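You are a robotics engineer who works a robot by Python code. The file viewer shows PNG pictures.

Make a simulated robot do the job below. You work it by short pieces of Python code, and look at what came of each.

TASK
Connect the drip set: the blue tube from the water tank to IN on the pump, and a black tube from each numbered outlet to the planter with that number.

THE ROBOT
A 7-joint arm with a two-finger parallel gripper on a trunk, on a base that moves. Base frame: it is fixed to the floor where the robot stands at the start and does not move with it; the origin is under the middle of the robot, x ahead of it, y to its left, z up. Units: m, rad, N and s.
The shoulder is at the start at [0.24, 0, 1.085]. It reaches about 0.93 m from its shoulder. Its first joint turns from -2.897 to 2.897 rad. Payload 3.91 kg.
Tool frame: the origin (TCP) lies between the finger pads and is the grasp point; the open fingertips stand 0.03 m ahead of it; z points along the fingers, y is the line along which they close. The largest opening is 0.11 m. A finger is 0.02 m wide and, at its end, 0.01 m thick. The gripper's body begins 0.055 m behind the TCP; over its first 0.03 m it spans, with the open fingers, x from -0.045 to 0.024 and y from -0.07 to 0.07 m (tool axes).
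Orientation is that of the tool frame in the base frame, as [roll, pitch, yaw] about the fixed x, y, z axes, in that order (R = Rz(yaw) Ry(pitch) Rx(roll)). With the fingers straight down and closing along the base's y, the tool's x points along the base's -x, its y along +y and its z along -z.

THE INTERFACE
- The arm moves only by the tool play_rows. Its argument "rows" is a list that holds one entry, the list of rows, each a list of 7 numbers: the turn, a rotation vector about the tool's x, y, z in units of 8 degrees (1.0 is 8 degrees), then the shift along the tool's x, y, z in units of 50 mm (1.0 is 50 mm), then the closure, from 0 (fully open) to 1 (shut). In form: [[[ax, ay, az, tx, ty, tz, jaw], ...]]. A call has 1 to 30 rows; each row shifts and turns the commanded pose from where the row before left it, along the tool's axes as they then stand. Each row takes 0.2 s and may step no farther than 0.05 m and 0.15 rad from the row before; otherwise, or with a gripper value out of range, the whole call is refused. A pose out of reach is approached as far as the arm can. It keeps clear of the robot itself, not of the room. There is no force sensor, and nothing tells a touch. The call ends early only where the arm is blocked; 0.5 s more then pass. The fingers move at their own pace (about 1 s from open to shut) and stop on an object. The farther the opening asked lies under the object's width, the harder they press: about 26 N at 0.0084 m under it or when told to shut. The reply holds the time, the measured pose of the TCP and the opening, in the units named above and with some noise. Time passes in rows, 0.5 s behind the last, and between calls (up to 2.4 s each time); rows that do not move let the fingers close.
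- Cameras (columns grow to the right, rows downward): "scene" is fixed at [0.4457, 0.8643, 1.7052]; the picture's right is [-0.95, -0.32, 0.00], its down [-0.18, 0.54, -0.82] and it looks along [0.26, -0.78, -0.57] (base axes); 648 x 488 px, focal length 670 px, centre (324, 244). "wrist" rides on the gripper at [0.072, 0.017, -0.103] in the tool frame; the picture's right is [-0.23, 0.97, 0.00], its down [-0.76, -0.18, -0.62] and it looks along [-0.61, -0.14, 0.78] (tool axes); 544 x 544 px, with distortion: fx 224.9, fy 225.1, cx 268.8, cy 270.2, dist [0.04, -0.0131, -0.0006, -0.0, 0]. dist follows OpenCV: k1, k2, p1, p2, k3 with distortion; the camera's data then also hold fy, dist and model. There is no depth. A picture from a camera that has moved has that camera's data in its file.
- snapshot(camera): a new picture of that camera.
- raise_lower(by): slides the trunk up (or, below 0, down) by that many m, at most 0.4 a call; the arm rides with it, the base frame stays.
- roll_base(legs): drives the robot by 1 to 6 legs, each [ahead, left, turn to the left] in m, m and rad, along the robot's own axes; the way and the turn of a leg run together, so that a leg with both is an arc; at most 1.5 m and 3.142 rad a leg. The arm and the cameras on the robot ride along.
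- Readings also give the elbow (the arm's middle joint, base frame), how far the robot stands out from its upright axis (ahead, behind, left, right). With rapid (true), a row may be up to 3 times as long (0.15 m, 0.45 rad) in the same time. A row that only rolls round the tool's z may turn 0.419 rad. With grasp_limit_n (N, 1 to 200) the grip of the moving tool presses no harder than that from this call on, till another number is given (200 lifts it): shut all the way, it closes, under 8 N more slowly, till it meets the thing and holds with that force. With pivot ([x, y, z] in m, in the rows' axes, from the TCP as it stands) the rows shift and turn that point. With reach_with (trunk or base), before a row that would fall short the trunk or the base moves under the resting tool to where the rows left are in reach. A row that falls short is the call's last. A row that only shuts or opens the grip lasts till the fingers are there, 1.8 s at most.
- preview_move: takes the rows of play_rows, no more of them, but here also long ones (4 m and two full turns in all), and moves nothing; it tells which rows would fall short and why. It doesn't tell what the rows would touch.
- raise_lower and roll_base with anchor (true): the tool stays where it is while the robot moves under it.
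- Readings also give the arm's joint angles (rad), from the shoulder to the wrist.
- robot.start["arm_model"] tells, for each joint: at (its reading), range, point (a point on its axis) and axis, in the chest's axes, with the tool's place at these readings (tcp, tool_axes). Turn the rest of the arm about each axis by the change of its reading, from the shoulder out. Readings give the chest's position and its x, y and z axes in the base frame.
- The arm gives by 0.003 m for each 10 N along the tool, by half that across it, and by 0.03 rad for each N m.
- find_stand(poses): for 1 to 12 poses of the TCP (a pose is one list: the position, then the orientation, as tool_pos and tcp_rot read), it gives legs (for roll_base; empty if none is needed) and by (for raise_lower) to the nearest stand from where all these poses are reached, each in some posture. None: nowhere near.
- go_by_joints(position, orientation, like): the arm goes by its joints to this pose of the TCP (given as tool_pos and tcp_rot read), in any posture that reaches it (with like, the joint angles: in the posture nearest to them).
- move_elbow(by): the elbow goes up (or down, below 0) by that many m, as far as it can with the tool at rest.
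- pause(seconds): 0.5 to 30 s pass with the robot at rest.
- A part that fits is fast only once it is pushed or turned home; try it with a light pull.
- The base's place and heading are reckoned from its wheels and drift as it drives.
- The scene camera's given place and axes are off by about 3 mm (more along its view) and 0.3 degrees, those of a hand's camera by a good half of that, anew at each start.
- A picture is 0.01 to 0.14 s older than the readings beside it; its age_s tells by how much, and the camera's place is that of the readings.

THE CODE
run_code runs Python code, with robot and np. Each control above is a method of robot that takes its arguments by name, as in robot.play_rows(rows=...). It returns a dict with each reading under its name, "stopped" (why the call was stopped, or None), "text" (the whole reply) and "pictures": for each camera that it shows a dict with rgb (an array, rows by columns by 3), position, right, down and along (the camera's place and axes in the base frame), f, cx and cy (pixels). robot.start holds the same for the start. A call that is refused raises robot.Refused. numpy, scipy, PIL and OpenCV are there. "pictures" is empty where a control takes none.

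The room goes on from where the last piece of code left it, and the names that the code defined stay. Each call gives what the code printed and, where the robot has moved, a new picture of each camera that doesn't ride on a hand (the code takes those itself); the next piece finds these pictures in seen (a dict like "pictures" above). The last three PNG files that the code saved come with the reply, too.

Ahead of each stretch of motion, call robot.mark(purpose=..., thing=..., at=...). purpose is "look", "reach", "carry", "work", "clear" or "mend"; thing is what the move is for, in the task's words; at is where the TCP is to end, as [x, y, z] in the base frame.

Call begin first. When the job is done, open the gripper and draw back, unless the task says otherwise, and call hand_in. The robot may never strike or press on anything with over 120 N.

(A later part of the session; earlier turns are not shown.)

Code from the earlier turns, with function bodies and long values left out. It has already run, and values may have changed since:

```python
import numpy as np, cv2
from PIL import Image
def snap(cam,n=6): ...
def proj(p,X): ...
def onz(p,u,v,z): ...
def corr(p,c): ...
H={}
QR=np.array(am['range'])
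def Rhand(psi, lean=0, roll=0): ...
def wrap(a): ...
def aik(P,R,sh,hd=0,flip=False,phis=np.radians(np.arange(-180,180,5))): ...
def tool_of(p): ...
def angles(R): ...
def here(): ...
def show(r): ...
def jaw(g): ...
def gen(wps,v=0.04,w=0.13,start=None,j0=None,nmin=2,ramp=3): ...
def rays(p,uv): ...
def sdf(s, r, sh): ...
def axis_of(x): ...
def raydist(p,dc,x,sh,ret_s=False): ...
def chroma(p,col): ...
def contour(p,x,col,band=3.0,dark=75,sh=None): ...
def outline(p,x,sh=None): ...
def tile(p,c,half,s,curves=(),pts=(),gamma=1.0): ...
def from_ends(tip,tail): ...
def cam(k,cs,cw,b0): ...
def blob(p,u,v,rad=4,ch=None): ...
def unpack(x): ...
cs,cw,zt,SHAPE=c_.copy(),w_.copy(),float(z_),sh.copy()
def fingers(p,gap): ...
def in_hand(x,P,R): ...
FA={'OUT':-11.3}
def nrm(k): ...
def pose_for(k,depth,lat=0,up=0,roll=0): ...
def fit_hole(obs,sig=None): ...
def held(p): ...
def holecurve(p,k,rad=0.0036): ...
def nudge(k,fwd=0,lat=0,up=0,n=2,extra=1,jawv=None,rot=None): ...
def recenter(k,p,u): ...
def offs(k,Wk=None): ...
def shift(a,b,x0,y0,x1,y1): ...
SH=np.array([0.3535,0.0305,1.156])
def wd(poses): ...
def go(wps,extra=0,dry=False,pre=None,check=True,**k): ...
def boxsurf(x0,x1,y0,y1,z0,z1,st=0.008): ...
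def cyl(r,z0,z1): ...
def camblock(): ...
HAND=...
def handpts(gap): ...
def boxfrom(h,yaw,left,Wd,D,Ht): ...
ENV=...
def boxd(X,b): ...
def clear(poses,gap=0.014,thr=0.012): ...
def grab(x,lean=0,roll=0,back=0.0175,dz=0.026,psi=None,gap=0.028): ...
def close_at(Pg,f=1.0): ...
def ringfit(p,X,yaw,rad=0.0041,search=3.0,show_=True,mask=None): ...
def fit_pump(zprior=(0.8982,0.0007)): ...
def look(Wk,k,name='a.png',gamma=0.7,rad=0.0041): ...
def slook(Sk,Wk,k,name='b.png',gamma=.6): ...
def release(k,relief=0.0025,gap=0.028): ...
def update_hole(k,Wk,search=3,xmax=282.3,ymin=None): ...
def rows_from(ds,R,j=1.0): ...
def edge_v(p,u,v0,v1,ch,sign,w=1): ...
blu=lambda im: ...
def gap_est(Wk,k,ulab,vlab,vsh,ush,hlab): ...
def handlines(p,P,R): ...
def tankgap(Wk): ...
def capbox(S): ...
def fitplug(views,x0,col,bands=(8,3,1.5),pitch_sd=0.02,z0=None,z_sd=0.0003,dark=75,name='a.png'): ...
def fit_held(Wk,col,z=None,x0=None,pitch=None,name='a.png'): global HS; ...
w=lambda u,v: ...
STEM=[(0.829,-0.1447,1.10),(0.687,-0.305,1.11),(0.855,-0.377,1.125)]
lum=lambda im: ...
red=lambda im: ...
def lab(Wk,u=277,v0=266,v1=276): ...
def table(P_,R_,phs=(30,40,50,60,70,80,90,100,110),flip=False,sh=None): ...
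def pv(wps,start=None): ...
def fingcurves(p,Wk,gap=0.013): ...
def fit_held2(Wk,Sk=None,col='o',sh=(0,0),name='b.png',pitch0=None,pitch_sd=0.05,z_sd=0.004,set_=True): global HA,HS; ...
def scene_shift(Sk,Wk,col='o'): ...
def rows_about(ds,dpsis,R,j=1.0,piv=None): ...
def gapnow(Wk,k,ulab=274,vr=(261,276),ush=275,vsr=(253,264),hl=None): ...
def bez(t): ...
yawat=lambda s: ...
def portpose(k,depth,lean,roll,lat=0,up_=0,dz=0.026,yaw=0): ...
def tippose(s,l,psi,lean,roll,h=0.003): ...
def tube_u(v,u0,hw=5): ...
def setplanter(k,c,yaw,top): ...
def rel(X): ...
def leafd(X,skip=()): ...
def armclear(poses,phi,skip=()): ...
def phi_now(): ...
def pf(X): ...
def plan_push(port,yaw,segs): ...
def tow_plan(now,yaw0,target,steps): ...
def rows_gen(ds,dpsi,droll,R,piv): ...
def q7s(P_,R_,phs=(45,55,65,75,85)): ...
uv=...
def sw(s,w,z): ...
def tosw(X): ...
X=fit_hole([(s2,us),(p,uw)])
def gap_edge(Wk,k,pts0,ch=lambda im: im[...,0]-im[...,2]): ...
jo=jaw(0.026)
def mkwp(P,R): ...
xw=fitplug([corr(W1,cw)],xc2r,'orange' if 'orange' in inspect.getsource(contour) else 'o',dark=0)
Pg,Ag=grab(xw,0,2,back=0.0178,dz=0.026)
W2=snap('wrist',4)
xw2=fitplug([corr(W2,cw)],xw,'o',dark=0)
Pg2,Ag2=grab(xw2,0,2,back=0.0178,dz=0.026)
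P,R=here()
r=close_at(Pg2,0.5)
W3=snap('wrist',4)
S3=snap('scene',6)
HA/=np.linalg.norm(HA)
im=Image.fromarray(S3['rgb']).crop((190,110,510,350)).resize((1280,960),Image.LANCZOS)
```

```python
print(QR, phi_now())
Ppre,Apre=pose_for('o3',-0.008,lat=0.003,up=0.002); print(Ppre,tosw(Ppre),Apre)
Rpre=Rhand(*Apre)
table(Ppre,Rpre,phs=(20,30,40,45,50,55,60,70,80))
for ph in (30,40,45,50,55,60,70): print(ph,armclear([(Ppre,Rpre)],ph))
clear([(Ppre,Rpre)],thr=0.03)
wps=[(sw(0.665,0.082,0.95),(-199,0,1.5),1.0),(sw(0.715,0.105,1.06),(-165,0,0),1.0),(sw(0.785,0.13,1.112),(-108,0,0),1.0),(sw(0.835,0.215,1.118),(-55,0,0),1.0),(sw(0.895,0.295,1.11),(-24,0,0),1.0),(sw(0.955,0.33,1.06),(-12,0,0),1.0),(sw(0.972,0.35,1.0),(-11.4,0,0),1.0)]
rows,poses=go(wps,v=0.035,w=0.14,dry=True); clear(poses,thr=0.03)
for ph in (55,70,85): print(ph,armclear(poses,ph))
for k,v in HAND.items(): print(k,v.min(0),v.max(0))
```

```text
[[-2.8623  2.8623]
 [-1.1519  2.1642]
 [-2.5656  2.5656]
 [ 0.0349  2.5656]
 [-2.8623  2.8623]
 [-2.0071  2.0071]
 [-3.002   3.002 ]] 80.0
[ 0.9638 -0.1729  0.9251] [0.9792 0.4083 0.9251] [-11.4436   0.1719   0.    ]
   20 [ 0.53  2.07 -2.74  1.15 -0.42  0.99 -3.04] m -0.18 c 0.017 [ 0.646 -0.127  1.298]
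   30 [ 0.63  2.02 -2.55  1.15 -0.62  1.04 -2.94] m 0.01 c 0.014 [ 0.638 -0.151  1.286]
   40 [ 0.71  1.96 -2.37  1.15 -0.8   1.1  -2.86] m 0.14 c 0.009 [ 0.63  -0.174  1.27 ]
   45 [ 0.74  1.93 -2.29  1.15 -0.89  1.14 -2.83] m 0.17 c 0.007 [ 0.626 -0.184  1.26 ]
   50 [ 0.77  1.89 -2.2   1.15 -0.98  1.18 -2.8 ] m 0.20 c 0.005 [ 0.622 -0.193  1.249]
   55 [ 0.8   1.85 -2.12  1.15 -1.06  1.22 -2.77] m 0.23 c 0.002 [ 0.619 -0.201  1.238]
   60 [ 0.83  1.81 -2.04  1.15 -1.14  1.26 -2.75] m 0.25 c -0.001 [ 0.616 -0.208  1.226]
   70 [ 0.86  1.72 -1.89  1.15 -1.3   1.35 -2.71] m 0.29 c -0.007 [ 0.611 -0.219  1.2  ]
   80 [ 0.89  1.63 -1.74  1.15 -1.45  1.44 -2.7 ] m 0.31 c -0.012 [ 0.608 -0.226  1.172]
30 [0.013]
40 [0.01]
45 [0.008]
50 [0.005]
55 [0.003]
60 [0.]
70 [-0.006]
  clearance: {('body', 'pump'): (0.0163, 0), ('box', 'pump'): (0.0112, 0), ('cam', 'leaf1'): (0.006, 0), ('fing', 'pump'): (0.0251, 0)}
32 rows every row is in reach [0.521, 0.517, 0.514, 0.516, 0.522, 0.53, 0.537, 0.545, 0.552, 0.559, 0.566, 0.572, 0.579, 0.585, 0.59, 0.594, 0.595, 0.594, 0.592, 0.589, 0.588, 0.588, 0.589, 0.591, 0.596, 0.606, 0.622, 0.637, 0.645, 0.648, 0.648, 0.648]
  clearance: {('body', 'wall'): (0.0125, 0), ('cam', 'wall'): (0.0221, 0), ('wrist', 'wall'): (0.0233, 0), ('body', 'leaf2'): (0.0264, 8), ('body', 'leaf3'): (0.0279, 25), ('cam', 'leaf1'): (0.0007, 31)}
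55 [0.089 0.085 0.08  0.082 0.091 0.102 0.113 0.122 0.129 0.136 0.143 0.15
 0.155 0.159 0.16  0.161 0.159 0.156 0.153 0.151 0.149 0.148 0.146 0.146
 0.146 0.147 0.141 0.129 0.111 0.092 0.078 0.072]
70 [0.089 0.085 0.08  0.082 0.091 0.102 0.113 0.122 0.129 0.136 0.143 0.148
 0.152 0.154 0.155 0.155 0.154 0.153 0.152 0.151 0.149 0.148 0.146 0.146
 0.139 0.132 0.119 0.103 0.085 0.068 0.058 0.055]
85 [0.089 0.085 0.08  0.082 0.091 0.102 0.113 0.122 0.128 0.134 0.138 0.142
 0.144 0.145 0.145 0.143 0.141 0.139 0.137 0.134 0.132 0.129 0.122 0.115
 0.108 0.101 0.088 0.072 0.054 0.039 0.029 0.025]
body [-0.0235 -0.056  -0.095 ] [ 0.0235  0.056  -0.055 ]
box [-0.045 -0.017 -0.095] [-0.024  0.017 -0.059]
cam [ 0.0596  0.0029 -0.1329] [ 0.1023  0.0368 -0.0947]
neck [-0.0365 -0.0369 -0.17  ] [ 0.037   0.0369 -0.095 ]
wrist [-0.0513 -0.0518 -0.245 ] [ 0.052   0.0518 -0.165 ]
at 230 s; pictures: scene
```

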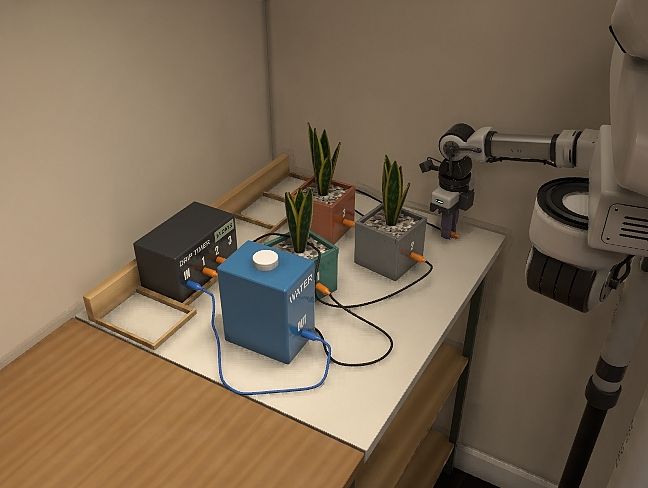

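```python
wps=[(sw(0.665,0.082,0.95),(-199,0,1.5),1.0),(sw(0.72,0.105,1.06),(-165,0,0),1.0),(sw(0.793,0.13,1.114),(-108,0,0),1.0),(sw(0.828,0.21,1.12),(-55,0,0),1.0),(sw(0.86,0.29,1.118),(-22,0,0),1.0)]
rows,poses=go(wps,v=0.035,w=0.14,dry=True); c_=clear(poses,thr=0.03)
assert min(v[0] for k,v in c_.items() if k[1]!='wall')>0.018
robot.mark(purpose='carry',thing='black tube from planter 3 to outlet 3',at=[float(v) for v in Ppre])
r=go(wps,v=0.035,w=0.14)
W4=snap('wrist',4); S4=snap('scene',6)
Image.fromarray(W4['rgb']).resize((1088,1088),Image.LANCZOS).save('b.png')
Image.fromarray(S4['rgb']).crop((190,80,510,320)).resize((1280,960),Image.LANCZOS).save('a.png')
print(phi_now())
```

```text
28 rows every row is in reach [0.521, 0.517, 0.514, 0.516, 0.523, 0.531, 0.54, 0.548, 0.555, 0.563, 0.57, 0.578, 0.585, 0.591, 0.596, 0.6, 0.601, 0.599, 0.596, 0.592, 0.589, 0.586, 0.584, 0.582, 0.581, 0.58, 0.58, 0.58]
  clearance: {('body', 'wall'): (0.0125, 0), ('cam', 'wall'): (0.0221, 0), ('wrist', 'wall'): (0.0233, 0), ('body', 'leaf2'): (0.0248, 8)}
t 236.0 stop None | P [ 0.8235 -0.2664  1.1178] ang [-22.4   -0.05  -0.39] read [0.8248, -0.265, 1.1192] gap 0.0128 
  q [1.318, 1.81, -1.395, 1.473, -1.351, 1.77, -2.555] elbow [0.473, -0.2994, 1.2494] chest [0.2536, 0.03, 1.1546]
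  n 28 err mm [ 0.0383 -1.4102 -0.188 ] deg [-0.3413  0.1927 -0.4021]
87.0
at 236 s; pictures: scene, b.png, a.png
```

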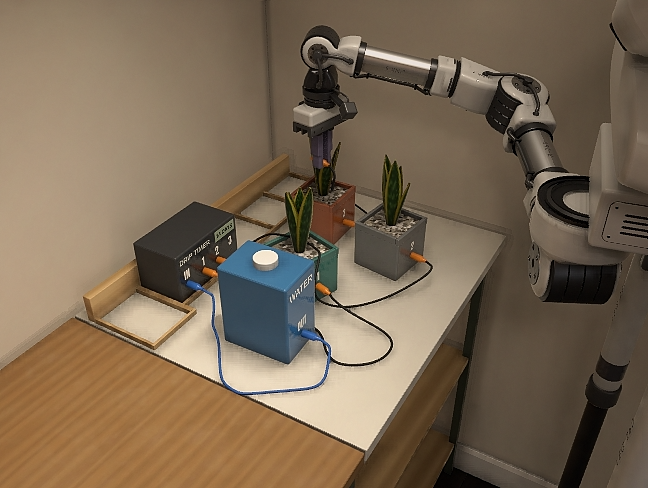

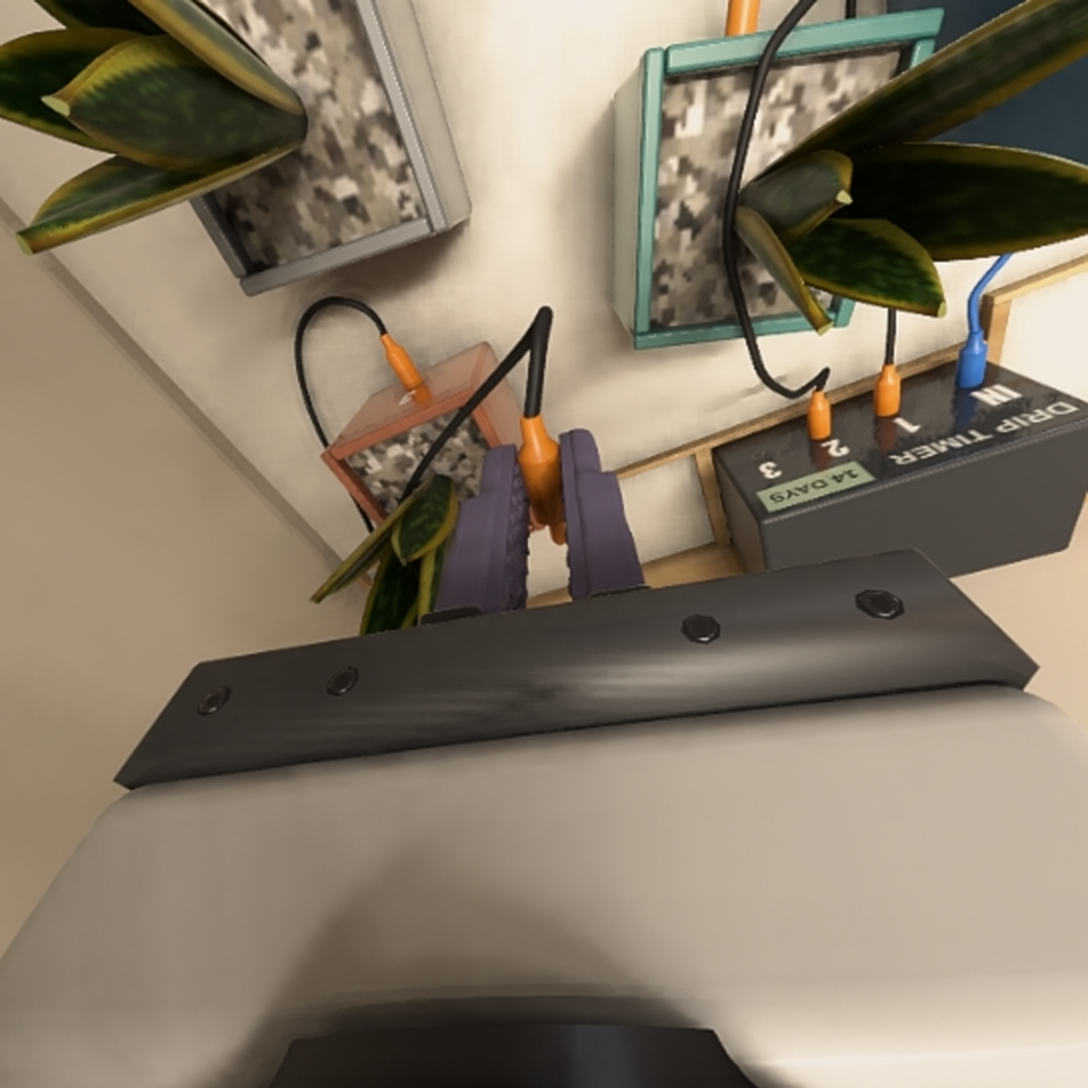

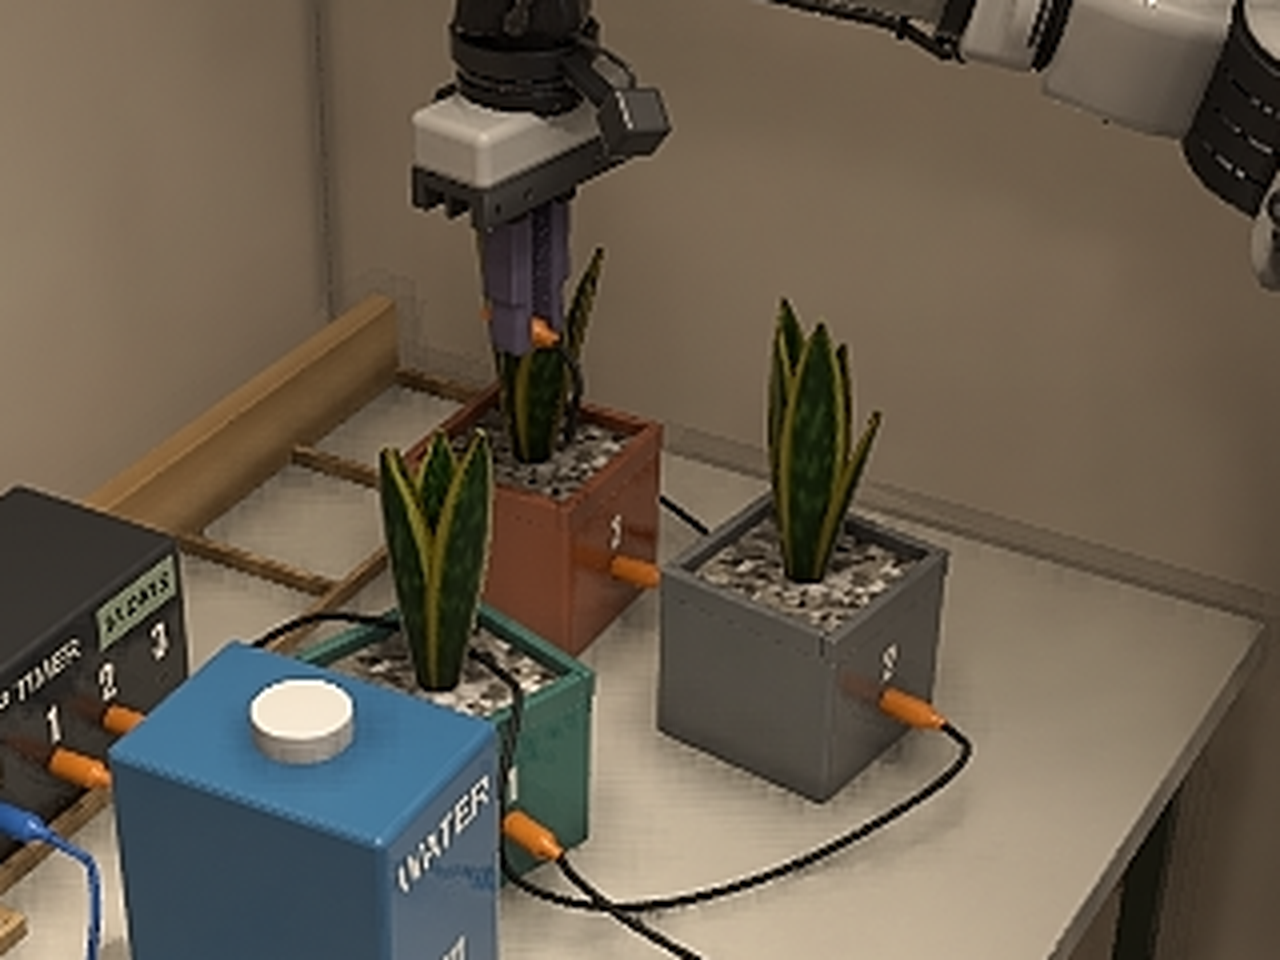

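```python
pw=corr(W4,cw); ps=corr(S4,cs)
def epi(u,zs): return np.array([onz(pw,u,z) if np.ndim(onz(pw,u,z))==1 else onz(pw,u,z)[0] for z in zs])
from PIL import ImageDraw
im=Image.fromarray(S4['rgb']).crop((250,165,340,265)).resize((1080,1200),Image.LANCZOS); im=Image.fromarray((255*(np.array(im)/255)**0.6).astype(np.uint8)); d=ImageDraw.Draw(im)
tips={'a':(822/2-.25,328/2-.25),'b':(941/2-.25,311/2-.25),'c':(843/2-.25,198/2-.25)}
for (n,u),col in zip(tips.items(),['red','cyan','magenta']):
    zs=np.arange(1.02,1.13,0.01); X=epi(u,zs); uv=(proj(ps,X)+.5-[250,165])*12
    d.line([tuple(p) for p in uv],fill=col)
    for z,p in zip(zs,uv): d.text(tuple(p),'%.2f'%z,fill=col); d.ellipse([p[0]-2,p[1]-2,p[0]+2,p[1]+2],fill=col)
im.save('a.png')
im=Image.fromarray(W4['rgb']).crop((130,130,310,330)).resize((1080,1200),Image.LANCZOS); im=Image.fromarray((255*(np.array(im)/255)**0.6).astype(np.uint8)); d=ImageDraw.Draw(im)
X=np.array([[STEM[2][0],STEM[2][1],z] for z in (0.955,1.0,1.05,1.1)]); uv=(proj(pw,X)+.5-[130,130])*6; d.line([tuple(p) for p in uv],fill='red'); im.save('b.png')
```

```text
Traceback (most recent call last):
  File "code175", line 7, in <module>
    zs=np.arange(1.02,1.13,0.01); X=epi(u,zs); uv=(proj(ps,X)+.5-[250,165])*12
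                                    ~~~^^^^^^
  File "code175", line 2, in epi
    def epi(u,zs): return np.array([onz(pw,u,z) if np.ndim(onz(pw,u,z))==1 else onz(pw,u,z)[0] for z in zs])
                                                           ~~~^^^^^^^^
TypeError: onz() missing 1 required positional argument: 'z'
at 236 s; pictures: none, as the robot has not moved
```

```python
def epi(u,zs): return np.array([onz(pw,u[0],u[1],z) for z in zs])
im=Image.fromarray(S4['rgb']).crop((250,165,340,265)).resize((1080,1200),Image.LANCZOS); im=Image.fromarray((255*(np.array(im)/255)**0.6).astype(np.uint8)); d=ImageDraw.Draw(im)
for (n,u),col in zip(tips.items(),['red','cyan','magenta']):
    zs=np.arange(1.02,1.13,0.01); X=epi(u,zs); uv=(proj(ps,X)+.5-[250,165])*12
    d.line([tuple(p) for p in uv],fill=col)
    for z,p in zip(zs,uv): d.text(tuple(p),'%.2f'%z,fill=col); d.ellipse([p[0]-2,p[1]-2,p[0]+2,p[1]+2],fill=col)
im.save('a.png')
im=Image.fromarray(W4['rgb']).crop((130,130,310,330)).resize((1080,1200),Image.LANCZOS); im=Image.fromarray((255*(np.array(im)/255)**0.6).astype(np.uint8)); d=ImageDraw.Draw(im)
X=np.array([[STEM[2][0],STEM[2][1],z] for z in (0.955,1.0,1.05,1.1)]); uv=(proj(pw,X)+.5-[130,130])*6; d.line([tuple(p) for p in uv],fill='red'); im.save('b.png')
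```

```text
at 236 s; pictures: a.png, b.png
```

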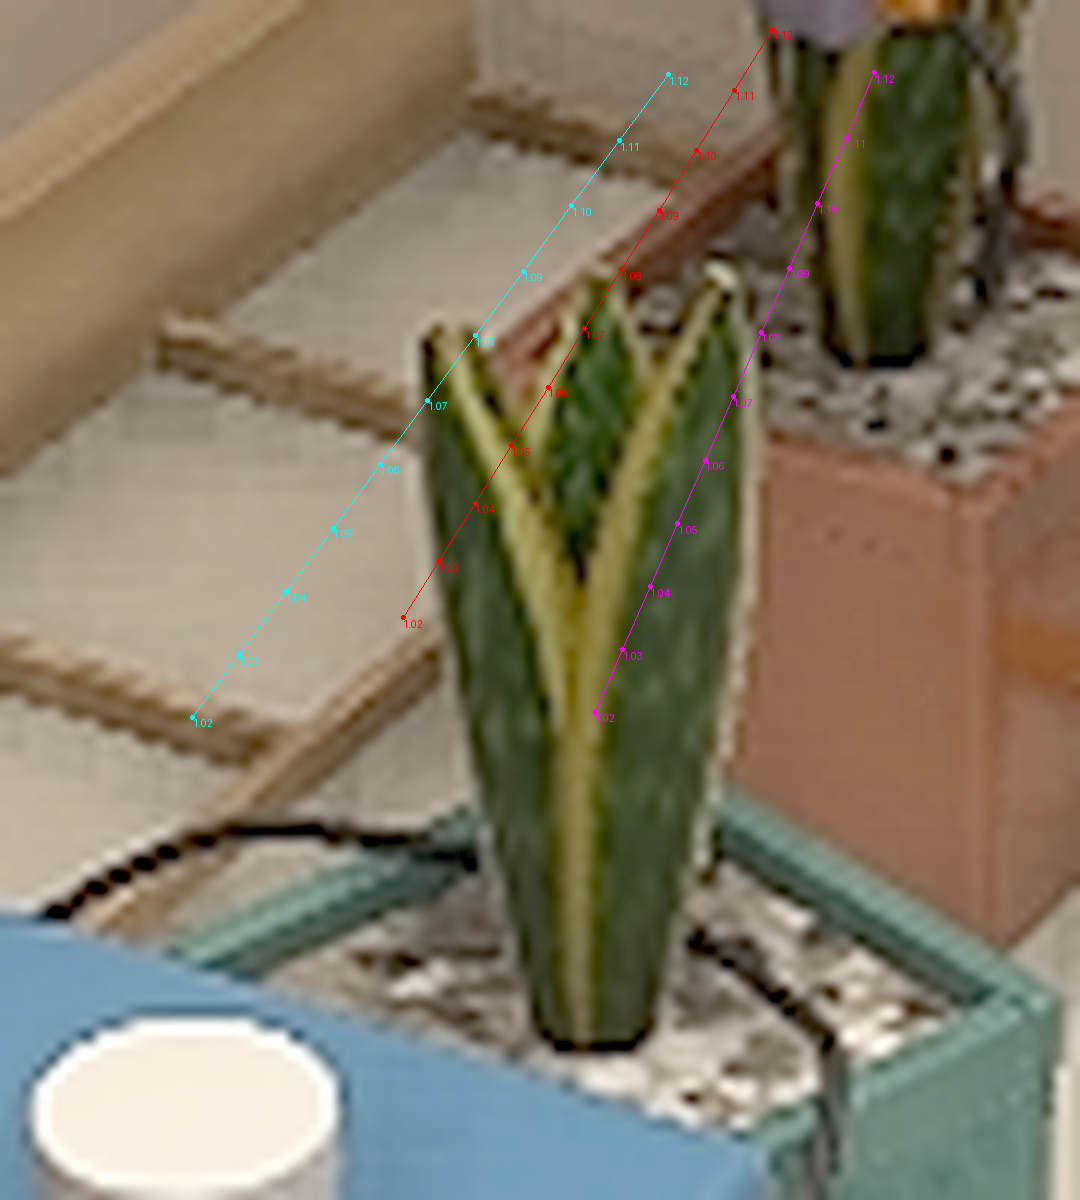

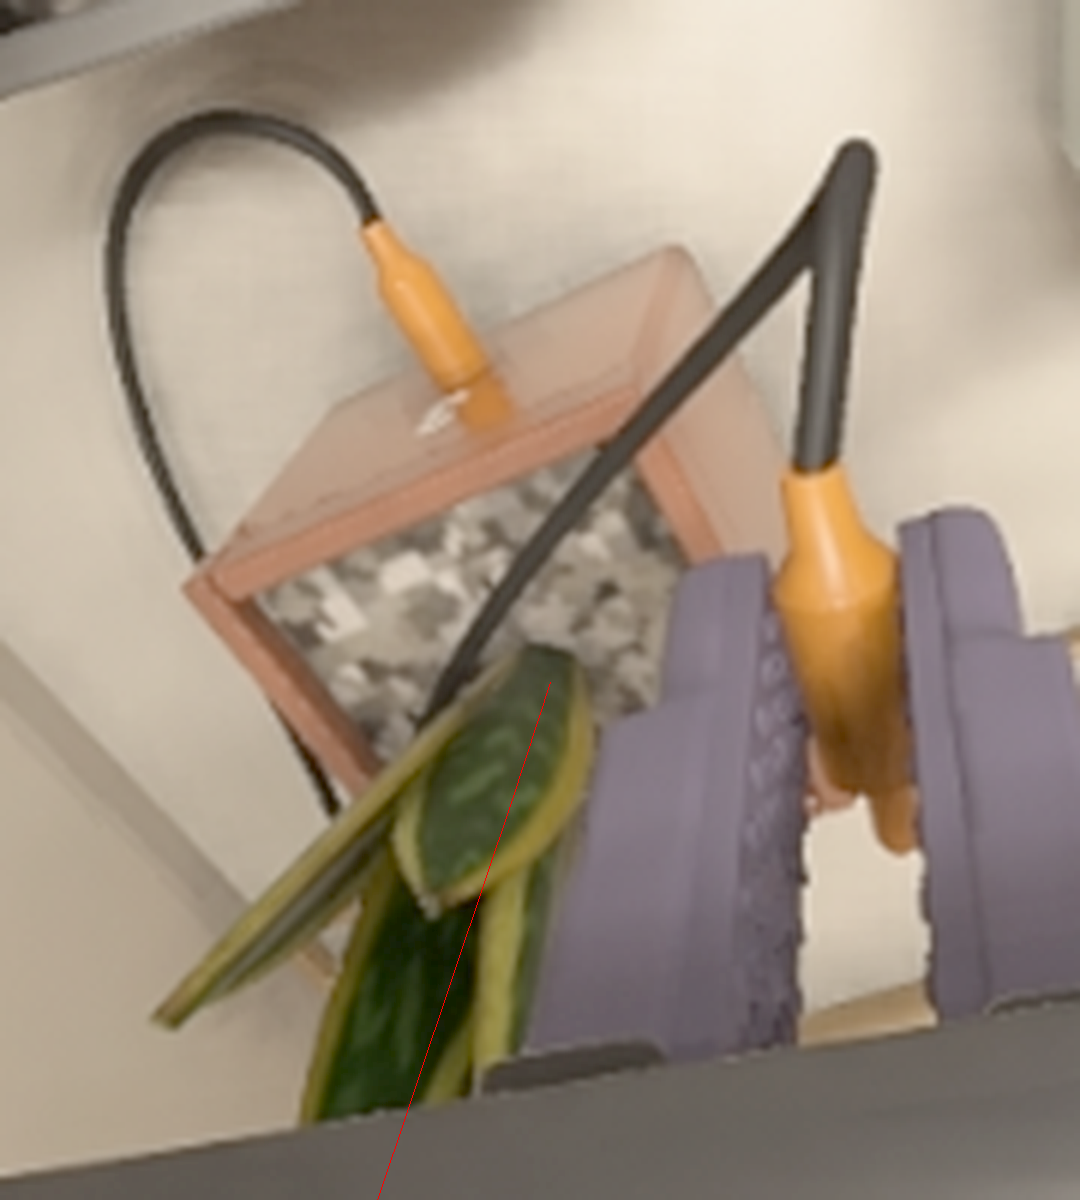

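```python
base1=np.array([STEM[0][0],STEM[0][1],0.955])
T={'a':onz(pw,*tips['a'],1.08),'b':onz(pw,*tips['b'],1.08),'c':onz(pw,*tips['c'],1.075)}
for k,v in T.items(): print(k,v,tosw(v))
# the two tall leaves: their tips in the scene picture, and the direction of their midribs in the wrist picture
for n,u in (('d',(435/12+250-.5,325/12+165-.5)),('e',(722/12+250-.5,262/12+165-.5))):
    for z in (1.09,1.10,1.11,1.12,1.13):
        X=onz(ps,*u,z); print(n,z,tosw(X),np.round(proj(pw,X)[0]*2))
print('stem base',tosw(onz(ps,595/12+250-.5,1045/12+165-.5,0.955)),np.round(proj(pw,base1)*2))
```

```text
a [ 0.8375 -0.1791  1.08  ] [0.8565 0.377  1.08  ]
b [ 0.8518 -0.1519  1.08  ] [0.8652 0.4065 1.08  ]
c [ 0.8117 -0.1656  1.075 ] [0.8286 0.385  1.075 ]
d 1.09 [0.8628 0.4213 1.09  ] [1039.  283.]
d 1.1 [0.8531 0.4358 1.1   ] [1166.  215.]
d 1.11 [0.8435 0.4503 1.11  ] [1297.  145.]
d 1.12 [0.8338 0.4648 1.12  ] [1176.  205.]
d 1.13 [0.8242 0.4793 1.13  ] [-1879.  1805.]
e 1.09 [0.835  0.3819 1.09  ] [861. 238.]
e 1.1 [0.8258 0.397  1.1   ] [973. 155.]
e 1.11 [0.8166 0.4122 1.11  ] [1121.   46.]
e 1.12 [0.8074 0.4273 1.12  ] [1211.   -9.]
e 1.13 [0.7982 0.4424 1.13  ] [-384. 1262.]
stem base [0.843  0.4101 0.955 ] [[757. 210.]]
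at 236 s; pictures: none, as the robot has not moved
```

```python
im=Image.fromarray(S4['rgb']).crop((200,205,320,285)).resize((1440,960),Image.LANCZOS); im=Image.fromarray((255*(np.array(im)/255)**0.6).astype(np.uint8)); d=ImageDraw.Draw(im)
for u,col in zip([(826,373),(808,390),(790,395),(765,383),(748,345),(735,300)],['red','cyan','magenta','yellow','lime','white']):
    u=(u[0]/2-.25,u[1]/2-.25); zs=np.arange(0.90,1.0,0.01); X=epi(u,zs); uv=(proj(ps,X)+.5-[200,205])*12
    d.line([tuple(p) for p in uv],fill=col)
    for z,p in zip(zs,uv): d.text(tuple(p),'%.2f'%z,fill=col); d.ellipse([p[0]-2,p[1]-2,p[0]+2,p[1]+2],fill=col)
    print(col,[tuple(np.round(tosw(x),3).tolist()) for x in X[2::2]])
im.save('a.png')
u=ringfit(pw,H['o3'],FA['o3'],search=3); print(onz(pw,*u,0.8975),H['o3'])
Image.fromarray(tile(pw,(395,220),40,12,[holecurve(pw,'o3',0.0041)],gamma=0.6)).save('b.png')
```

```text
red [(0.958, 0.445, 0.92), (0.947, 0.437, 0.94), (0.936, 0.428, 0.96), (0.925, 0.42, 0.98)]
cyan [(0.965, 0.434, 0.92), (0.954, 0.426, 0.94), (0.942, 0.419, 0.96), (0.931, 0.411, 0.98)]
magenta [(0.964, 0.423, 0.92), (0.952, 0.416, 0.94), (0.941, 0.409, 0.96), (0.93, 0.402, 0.98)]
yellow [(0.949, 0.409, 0.92), (0.938, 0.403, 0.94), (0.928, 0.397, 0.96), (0.918, 0.391, 0.98)]
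lime [(0.92, 0.402, 0.92), (0.912, 0.397, 0.94), (0.903, 0.391, 0.96), (0.895, 0.386, 0.98)]
white [(0.891, 0.399, 0.92), (0.885, 0.393, 0.94), (0.878, 0.388, 0.96), (0.872, 0.383, 0.98)]
  ring [378.4431 226.9945] shift [-1.3 -0.6] score 9.8
[ 0.9993 -0.1844  0.8975] [ 1.0015 -0.1831  0.8975]
at 236 s; pictures: a.png, b.png
```

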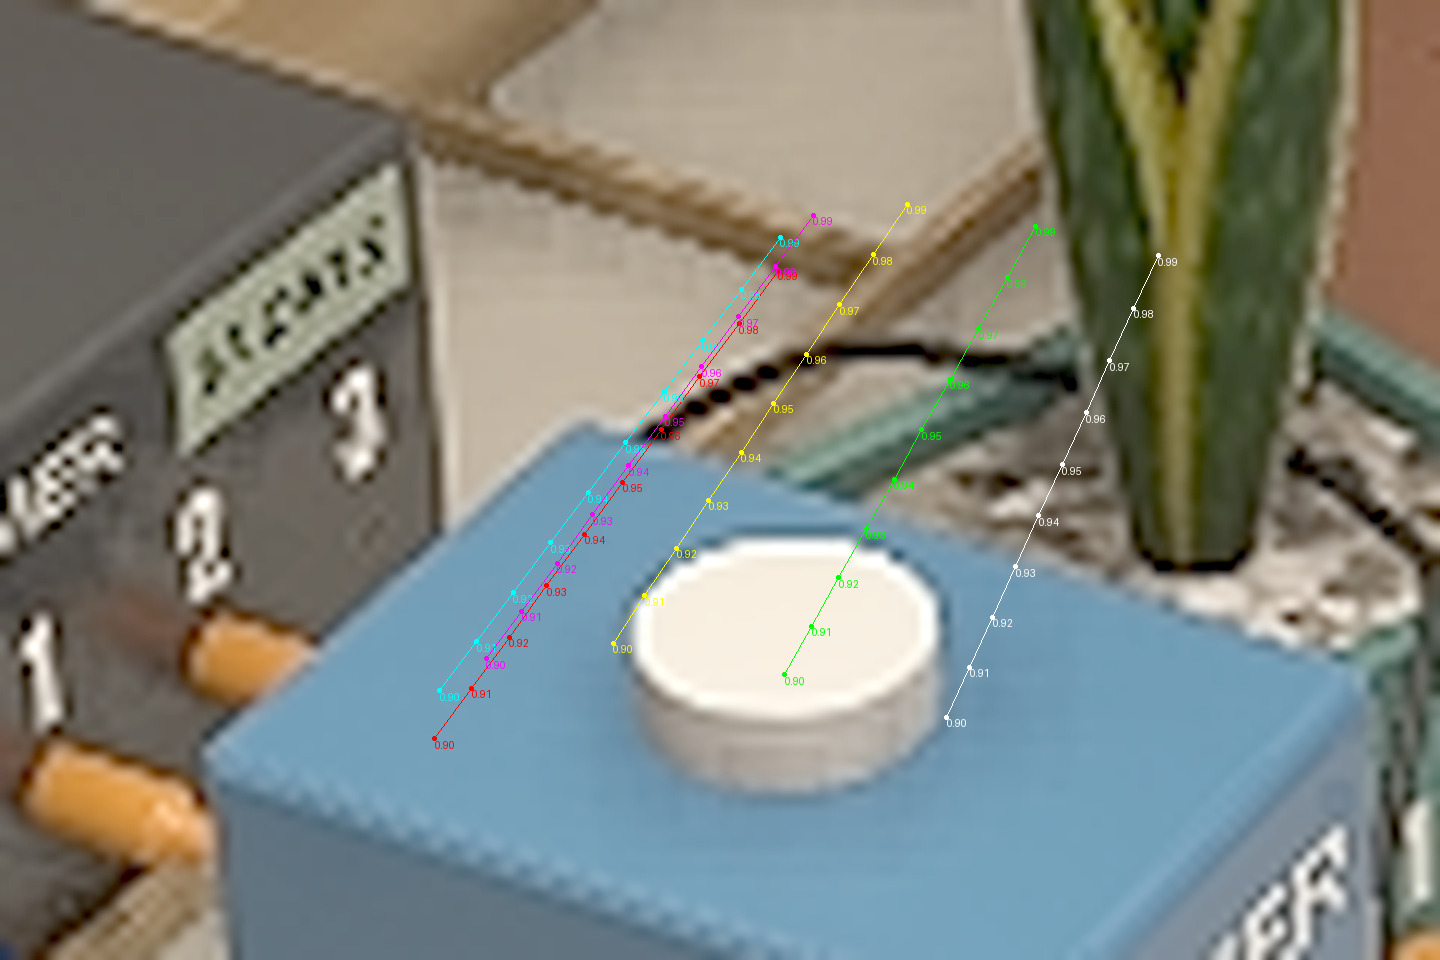

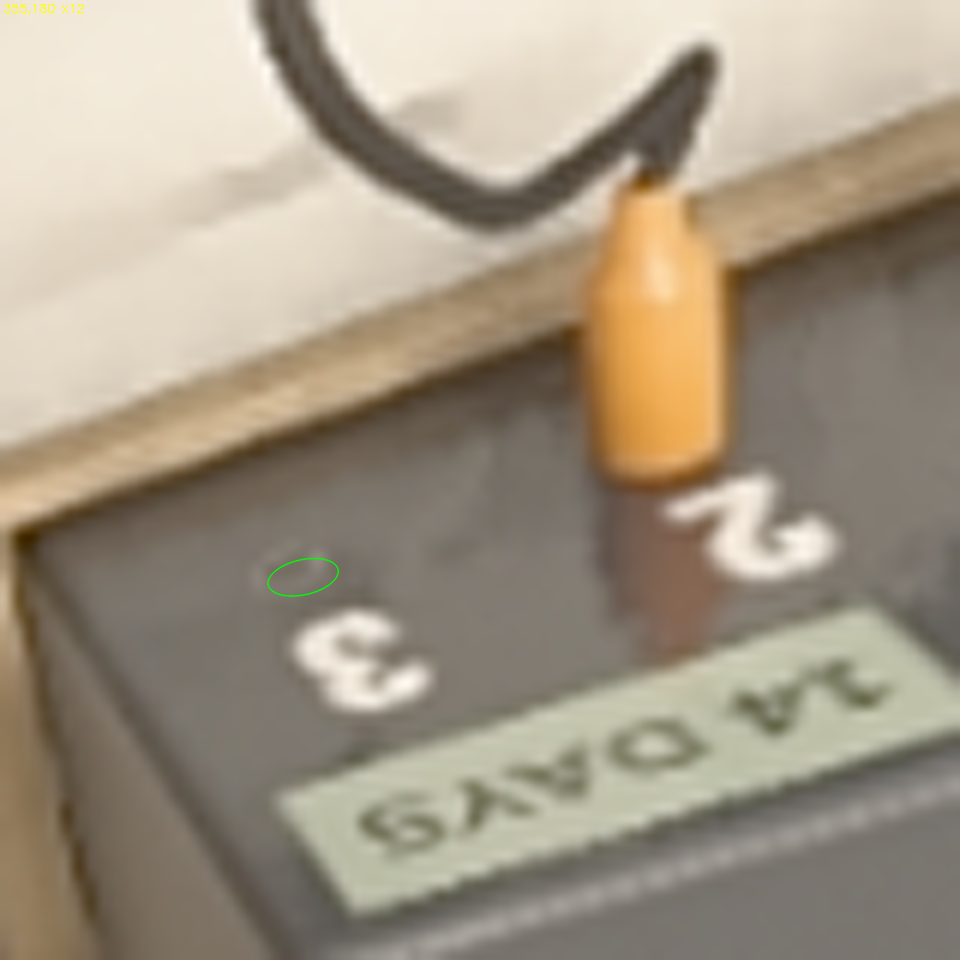

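```python
def leafcloud(base,tip,w=0.018):
    t=np.linspace(0,1,25)[:,None]; d=tip-base; h=np.r_[d[:2],0]; h/=np.linalg.norm(h); sd=np.array([-h[1],h[0],0])
    c=base+t*d+h*0.006*np.sin(np.pi*t); wd_=w*np.sin(np.pi*np.clip(0.15+0.83*t,0,1))**0.7
    return np.concatenate([c+sd*wd_*k for k in(-1,-.5,0,.5,1)])
b1=sw(0.844,0.407,0.955)
L1=np.concatenate([leafcloud(b1,t_) for t_ in [T['a'],T['b'],T['c'],sw(0.852,0.437,1.102),sw(0.812,0.42,1.116)]])
from scipy.spatial import cKDTree
KD1=cKDTree(L1)
def l1clear(poses,phi):
    a=[];b=[]
    for P_,R_ in poses:
        X=np.concatenate(list(HAND.values()))@R_.T+P_; a.append(KD1.query(X)[0].min())
        Q,m,c,E,ph=aik(P_,R_,SH,0,False,np.radians([phi])); E=E[0]; Wp=P_-0.205*R_[:,2]; s=np.linspace(0,1,25)[:,None]
        b.append((KD1.query(E+s*(Wp-E))[0]-np.where(s[:,0]<0.4,0.052,0.042)).min())
    return np.round(a,3),np.round(b,3)
im=Image.fromarray(W4['rgb']).resize((1088,1088),Image.LANCZOS); d=ImageDraw.Draw(im)
for p in (proj(pw,L1)+.5)*2: d.point(tuple(p),fill='red'); d.point((p[0]+1,p[1]),fill='red')
im.crop((600,0,1088,420)).resize((976,840)).save('a.png')
H['o3']=np.array([1.0005,-0.1838,0.8975]); Ppre,Apre=pose_for('o3',-0.007,lat=0.003,up=0.002); print(tosw(Ppre))
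wA=[(sw(0.925,0.312,1.105),(-15,0,0),1.0),(sw(0.966,0.338,1.06),(-11.4,0,0),1.0),(sw(0.978,0.355,1.01),(-11.4,0,0),1.0)]
rowsA,posesA=go(wA,v=0.03,w=0.12,dry=True); clear(posesA,thr=0.03); print(l1clear(posesA,90)); print(armclear(posesA,90,skip=(1,)))
wB=[(sw(0.981,0.362,0.965),(-11.4,0,0),1.0),(sw(0.980,0.378,0.932),(-11.4,0,0),1.0),(Ppre,Apre,1.0)]
rowsB,posesB=go(wB,v=0.018,w=0.1,dry=True,start=posesA[-1]); clear(posesB,thr=0.03)
for ph in (50,60,70,80,90): print(ph,*l1clear(posesB,ph),armclear(posesB,ph,skip=(1,)),sep='\n   ')
table(*posesA[-1],phs=(40,50,60,70,80,90)); table(*here(),phs=(50,60,70,80,90))
```

```text
[0.9794 0.4074 0.9251]
10 rows every row is in reach [0.584, 0.595, 0.611, 0.628, 0.641, 0.649, 0.653, 0.654, 0.654, 0.653]
  clearance: {('cam', 'leaf1'): (0.0096, 9)}
(array([0.096, 0.095, 0.093, 0.093, 0.091, 0.087, 0.072, 0.056, 0.047,
       0.044]), array([0.198, 0.195, 0.186, 0.174, 0.157, 0.138, 0.119, 0.104, 0.094,
       0.091]))
[0.1   0.096 0.089 0.08  0.069 0.057 0.044 0.032 0.025 0.023]
10 rows every row is in reach [0.653, 0.653, 0.653, 0.653, 0.652, 0.65, 0.648, 0.645, 0.644, 0.644]
  clearance: {('cam', 'leaf1'): (0.0027, 7), ('fing', 'pump'): (0.0243, 6), ('body', 'pump'): (0.016, 8), ('box', 'pump'): (0.0112, 9)}
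50
   [0.042 0.037 0.03  0.021 0.017 0.012 0.012 0.013 0.012 0.012]
   [0.109 0.104 0.095 0.084 0.072 0.059 0.05  0.047 0.044 0.042]
   [0.095 0.09  0.083 0.076 0.069 0.063 0.063 0.067 0.07  0.072]
60
   [0.042 0.037 0.03  0.021 0.017 0.012 0.012 0.013 0.012 0.012]
   [0.106 0.101 0.092 0.08  0.067 0.055 0.045 0.04  0.039 0.039]
   [0.078 0.073 0.066 0.058 0.051 0.045 0.044 0.047 0.05  0.051]
70
   [0.042 0.037 0.03  0.021 0.017 0.012 0.012 0.013 0.012 0.012]
   [0.102 0.097 0.087 0.075 0.062 0.049 0.038 0.033 0.032 0.032]
   [0.06  0.055 0.047 0.039 0.032 0.026 0.024 0.027 0.03  0.031]
80
   [0.042 0.037 0.03  0.021 0.017 0.012 0.012 0.013 0.012 0.012]
   [0.096 0.091 0.081 0.068 0.056 0.043 0.032 0.026 0.024 0.023]
   [0.04  0.036 0.028 0.02  0.013 0.007 0.006 0.009 0.012 0.013]
90
   [0.042 0.037 0.03  0.021 0.017 0.012 0.012 0.013 0.012 0.012]
   [0.089 0.084 0.073 0.061 0.048 0.035 0.024 0.017 0.015 0.014]
   [ 0.021  0.016  0.009  0.002 -0.004 -0.008 -0.007 -0.003 -0.     0.001]
   40 [ 0.79  2.06 -2.33  1.08 -0.74  1.25 -2.99] m 0.01 c 0.084 [ 0.604 -0.185  1.304]
   50 [ 0.85  1.99 -2.15  1.08 -0.91  1.32 -2.93] m 0.08 c 0.080 [ 0.598 -0.203  1.285]
   60 [ 0.9   1.91 -1.99  1.08 -1.07  1.39 -2.88] m 0.13 c 0.076 [ 0.594 -0.218  1.263]
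   70 [ 0.93  1.83 -1.83  1.08 -1.22  1.47 -2.84] m 0.16 c 0.070 [ 0.591 -0.229  1.238]
   80 [ 0.94  1.74 -1.67  1.08 -1.37  1.56 -2.81] m 0.19 c 0.048 [ 0.591 -0.237  1.212]
   90 [ 0.95  1.65 -1.52  1.08 -1.52  1.65 -2.8 ] m 0.20 c 0.029 [ 0.592 -0.24   1.186]
   50 [ 1.28  2.25 -1.91  1.48 -0.85  1.37 -2.76] m -0.08 c 0.169 [ 0.467 -0.236  1.372]
   60 [ 1.32  2.14 -1.76  1.48 -0.99  1.47 -2.68] m 0.03 c 0.154 [ 0.463 -0.259  1.343]
   70 [ 1.34  2.02 -1.63  1.48 -1.13  1.57 -2.63] m 0.15 c 0.135 [ 0.463 -0.278  1.31 ]
   80 [ 1.34  1.9  -1.5   1.48 -1.25  1.68 -2.58] m 0.26 c 0.122 [ 0.467 -0.292  1.275]
   90 [ 1.32  1.79 -1.37  1.48 -1.38  1.79 -2.55] m 0.22 c 0.111 [ 0.474 -0.3    1.239]
at 236 s; pictures: scene, a.png
```

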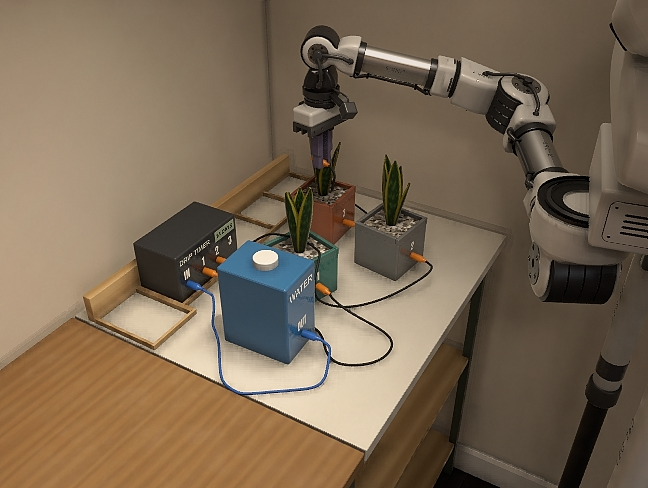

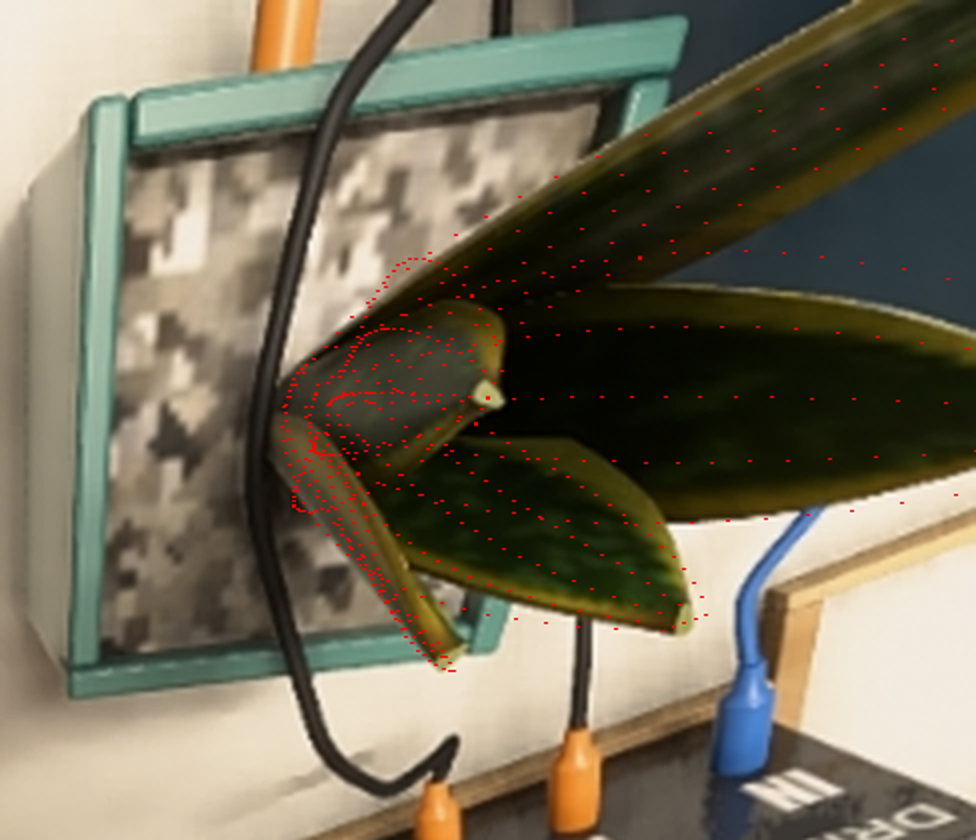

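```python
r=go(wA,v=0.03,w=0.12)
W5=snap('wrist',4); S5=snap('scene',6)
Image.fromarray(W5['rgb']).resize((1088,1088),Image.LANCZOS).save('b.png')
Image.fromarray(S5['rgb']).crop((150,80,470,320)).resize((1280,960),Image.LANCZOS).save('a.png')
print(phi_now(),tosw(here()[0])); pw=corr(W5,cw); u=ringfit(pw,H['o3'],FA['o3'],search=3); print(onz(pw,*u,0.8975),H['o3'])
```

```text
t 238.5 stop None | P [ 0.9533 -0.2235  1.0118] ang [-11.32  -0.03   0.05] read [0.9527, -0.2227, 1.0122] gap 0.0128 
  q [0.941, 1.667, -1.55, 1.08, -1.496, 1.635, -2.803] elbow [0.5962, -0.2407, 1.1918] chest [0.2536, 0.03, 1.1546]
  n 10 err mm [1.2178 1.3908 1.8018] deg [0.0503 0.0181 0.0784]
88.0 [0.9789 0.3566 1.0118]
  ring [325.6572 215.5085] shift [1.4 0.6] score 16.1
[ 1.0017 -0.1827  0.8975] [ 1.0005 -0.1838  0.8975]
at 239 s; pictures: scene, b.png, a.png
```

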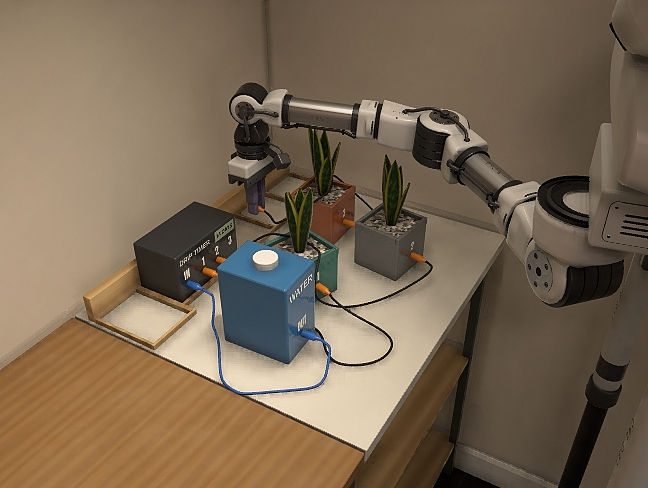

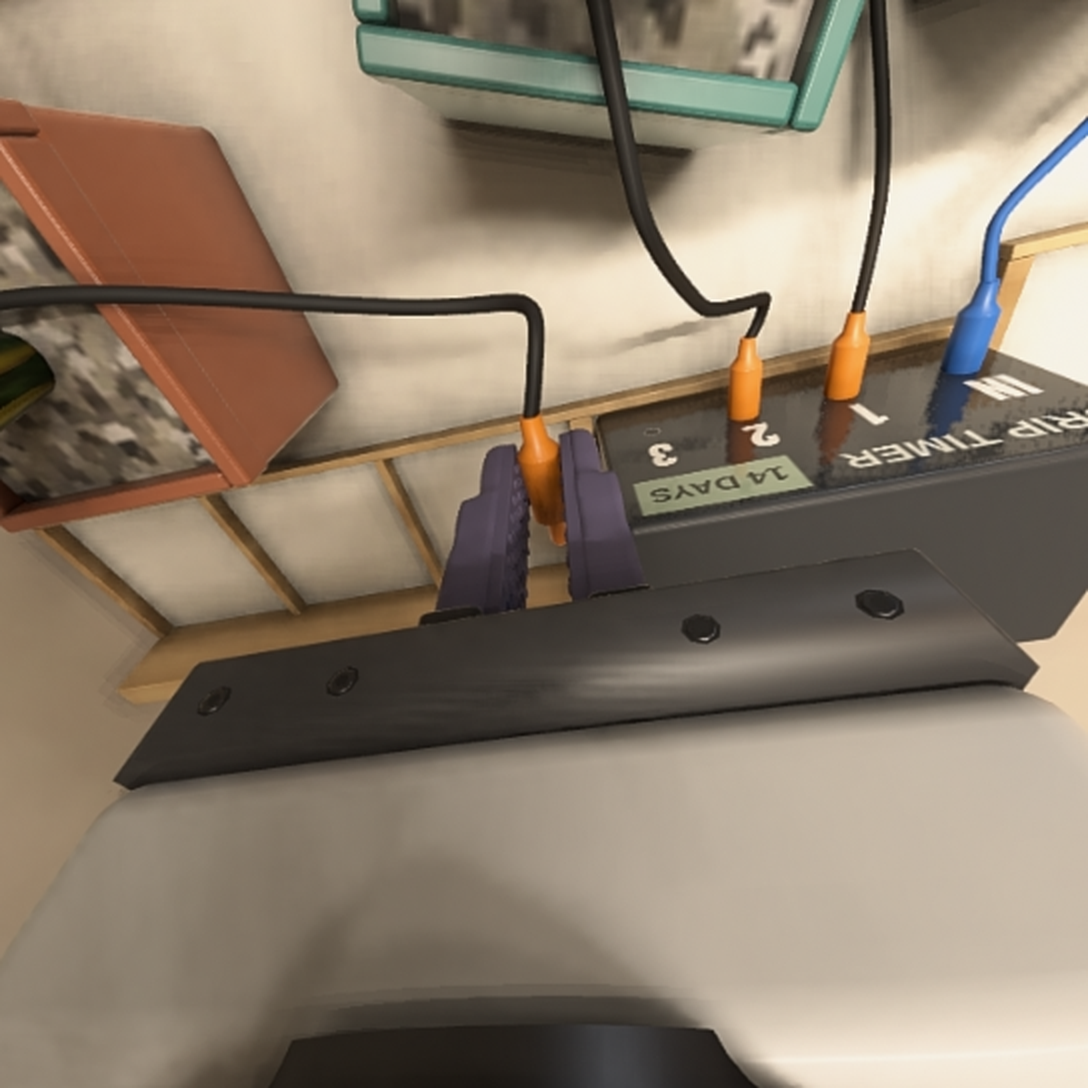

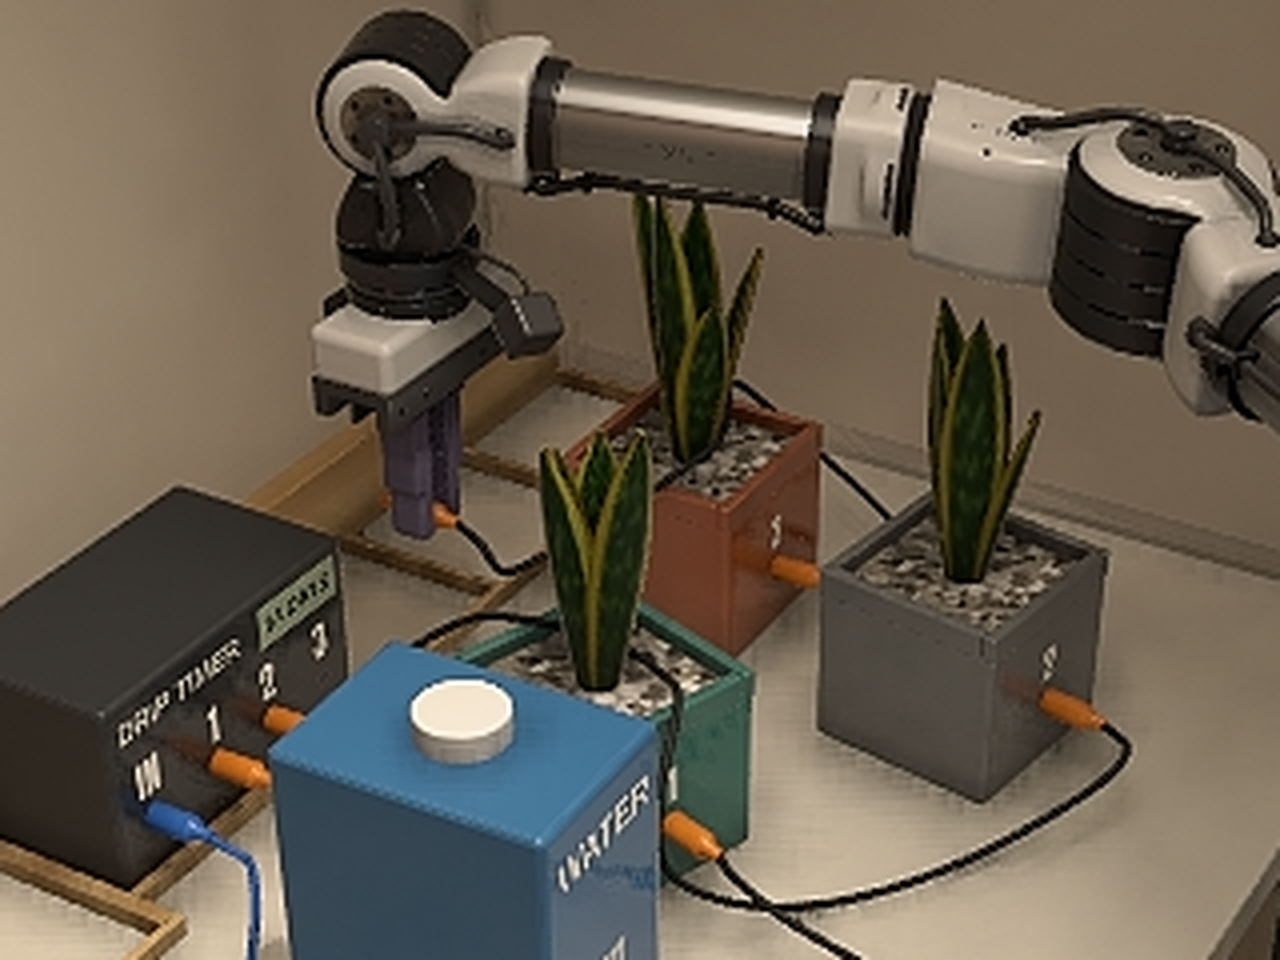

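```python
H['o3']=np.array([1.0012,-0.1831,0.8975]); Ppre,Apre=pose_for('o3',-0.007,lat=0.003,up=0.002)
r=robot.move_elbow(by=0.075); show(r); print(phi_now(),tosw(here()[0]))
wB=[(sw(0.981,0.362,0.965),(-11.4,0,0),1.0),(sw(0.980,0.378,0.933),(-11.4,0,0),1.0),(Ppre,Apre,1.0)]
rowsB,posesB=go(wB,v=0.018,w=0.1,dry=True); ph=phi_now(); print(*l1clear(posesB,ph),armclear(posesB,ph,skip=(1,)),sep='\n')
assert ph<68
r=go(wB,v=0.018,w=0.1)
W6=snap('wrist',6); S6=snap('scene',6)
Image.fromarray(W6['rgb']).resize((1088,1088),Image.LANCZOS).save('b.png')
Image.fromarray(S6['rgb']).crop((150,100,470,340)).resize((1280,960),Image.LANCZOS).save('c.png')
print(phi_now()); look(W6,'o3')
```

```text
t 239.8 stop None | P [ 0.9533 -0.2238  1.0116] ang [-11.36  -0.04   0.08] read [0.9528, -0.223, 1.0119] gap 0.0128 
  q [0.89, 1.915, -1.99, 1.08, -1.063, 1.391, -2.875] elbow [0.5966, -0.2198, 1.2623] chest [0.2531, 0.0303, 1.1566]
61.0 [0.979  0.3563 1.0116]
10 rows every row is in reach [0.654, 0.654, 0.653, 0.653, 0.652, 0.65, 0.648, 0.646, 0.644, 0.644]
[0.044 0.039 0.03  0.021 0.017 0.012 0.013 0.014 0.013 0.012]
[0.106 0.101 0.092 0.08  0.067 0.055 0.044 0.04  0.039 0.038]
[0.078 0.073 0.065 0.056 0.049 0.043 0.042 0.046 0.048 0.049]
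t 242.3 stop None | P [ 0.9634 -0.173   0.9237] ang [-11.26   0.07   0.03] read [0.9648, -0.1721, 0.9233] gap 0.0128 
  q [0.831, 1.791, -2.005, 1.141, -1.176, 1.285, -2.74] elbow [0.6169, -0.2108, 1.2187] chest [0.2533, 0.0293, 1.1552]
  n 10 err mm [-1.2018  0.1189 -1.4187] deg [0.0462 0.0976 0.1825]
62.0
tip depth,lat,up mm [-8.25  2.99  0.53] yaw,pitch [ 0.18 -0.1 ]
at 242 s; pictures: scene, b.png, c.png, a.png
```

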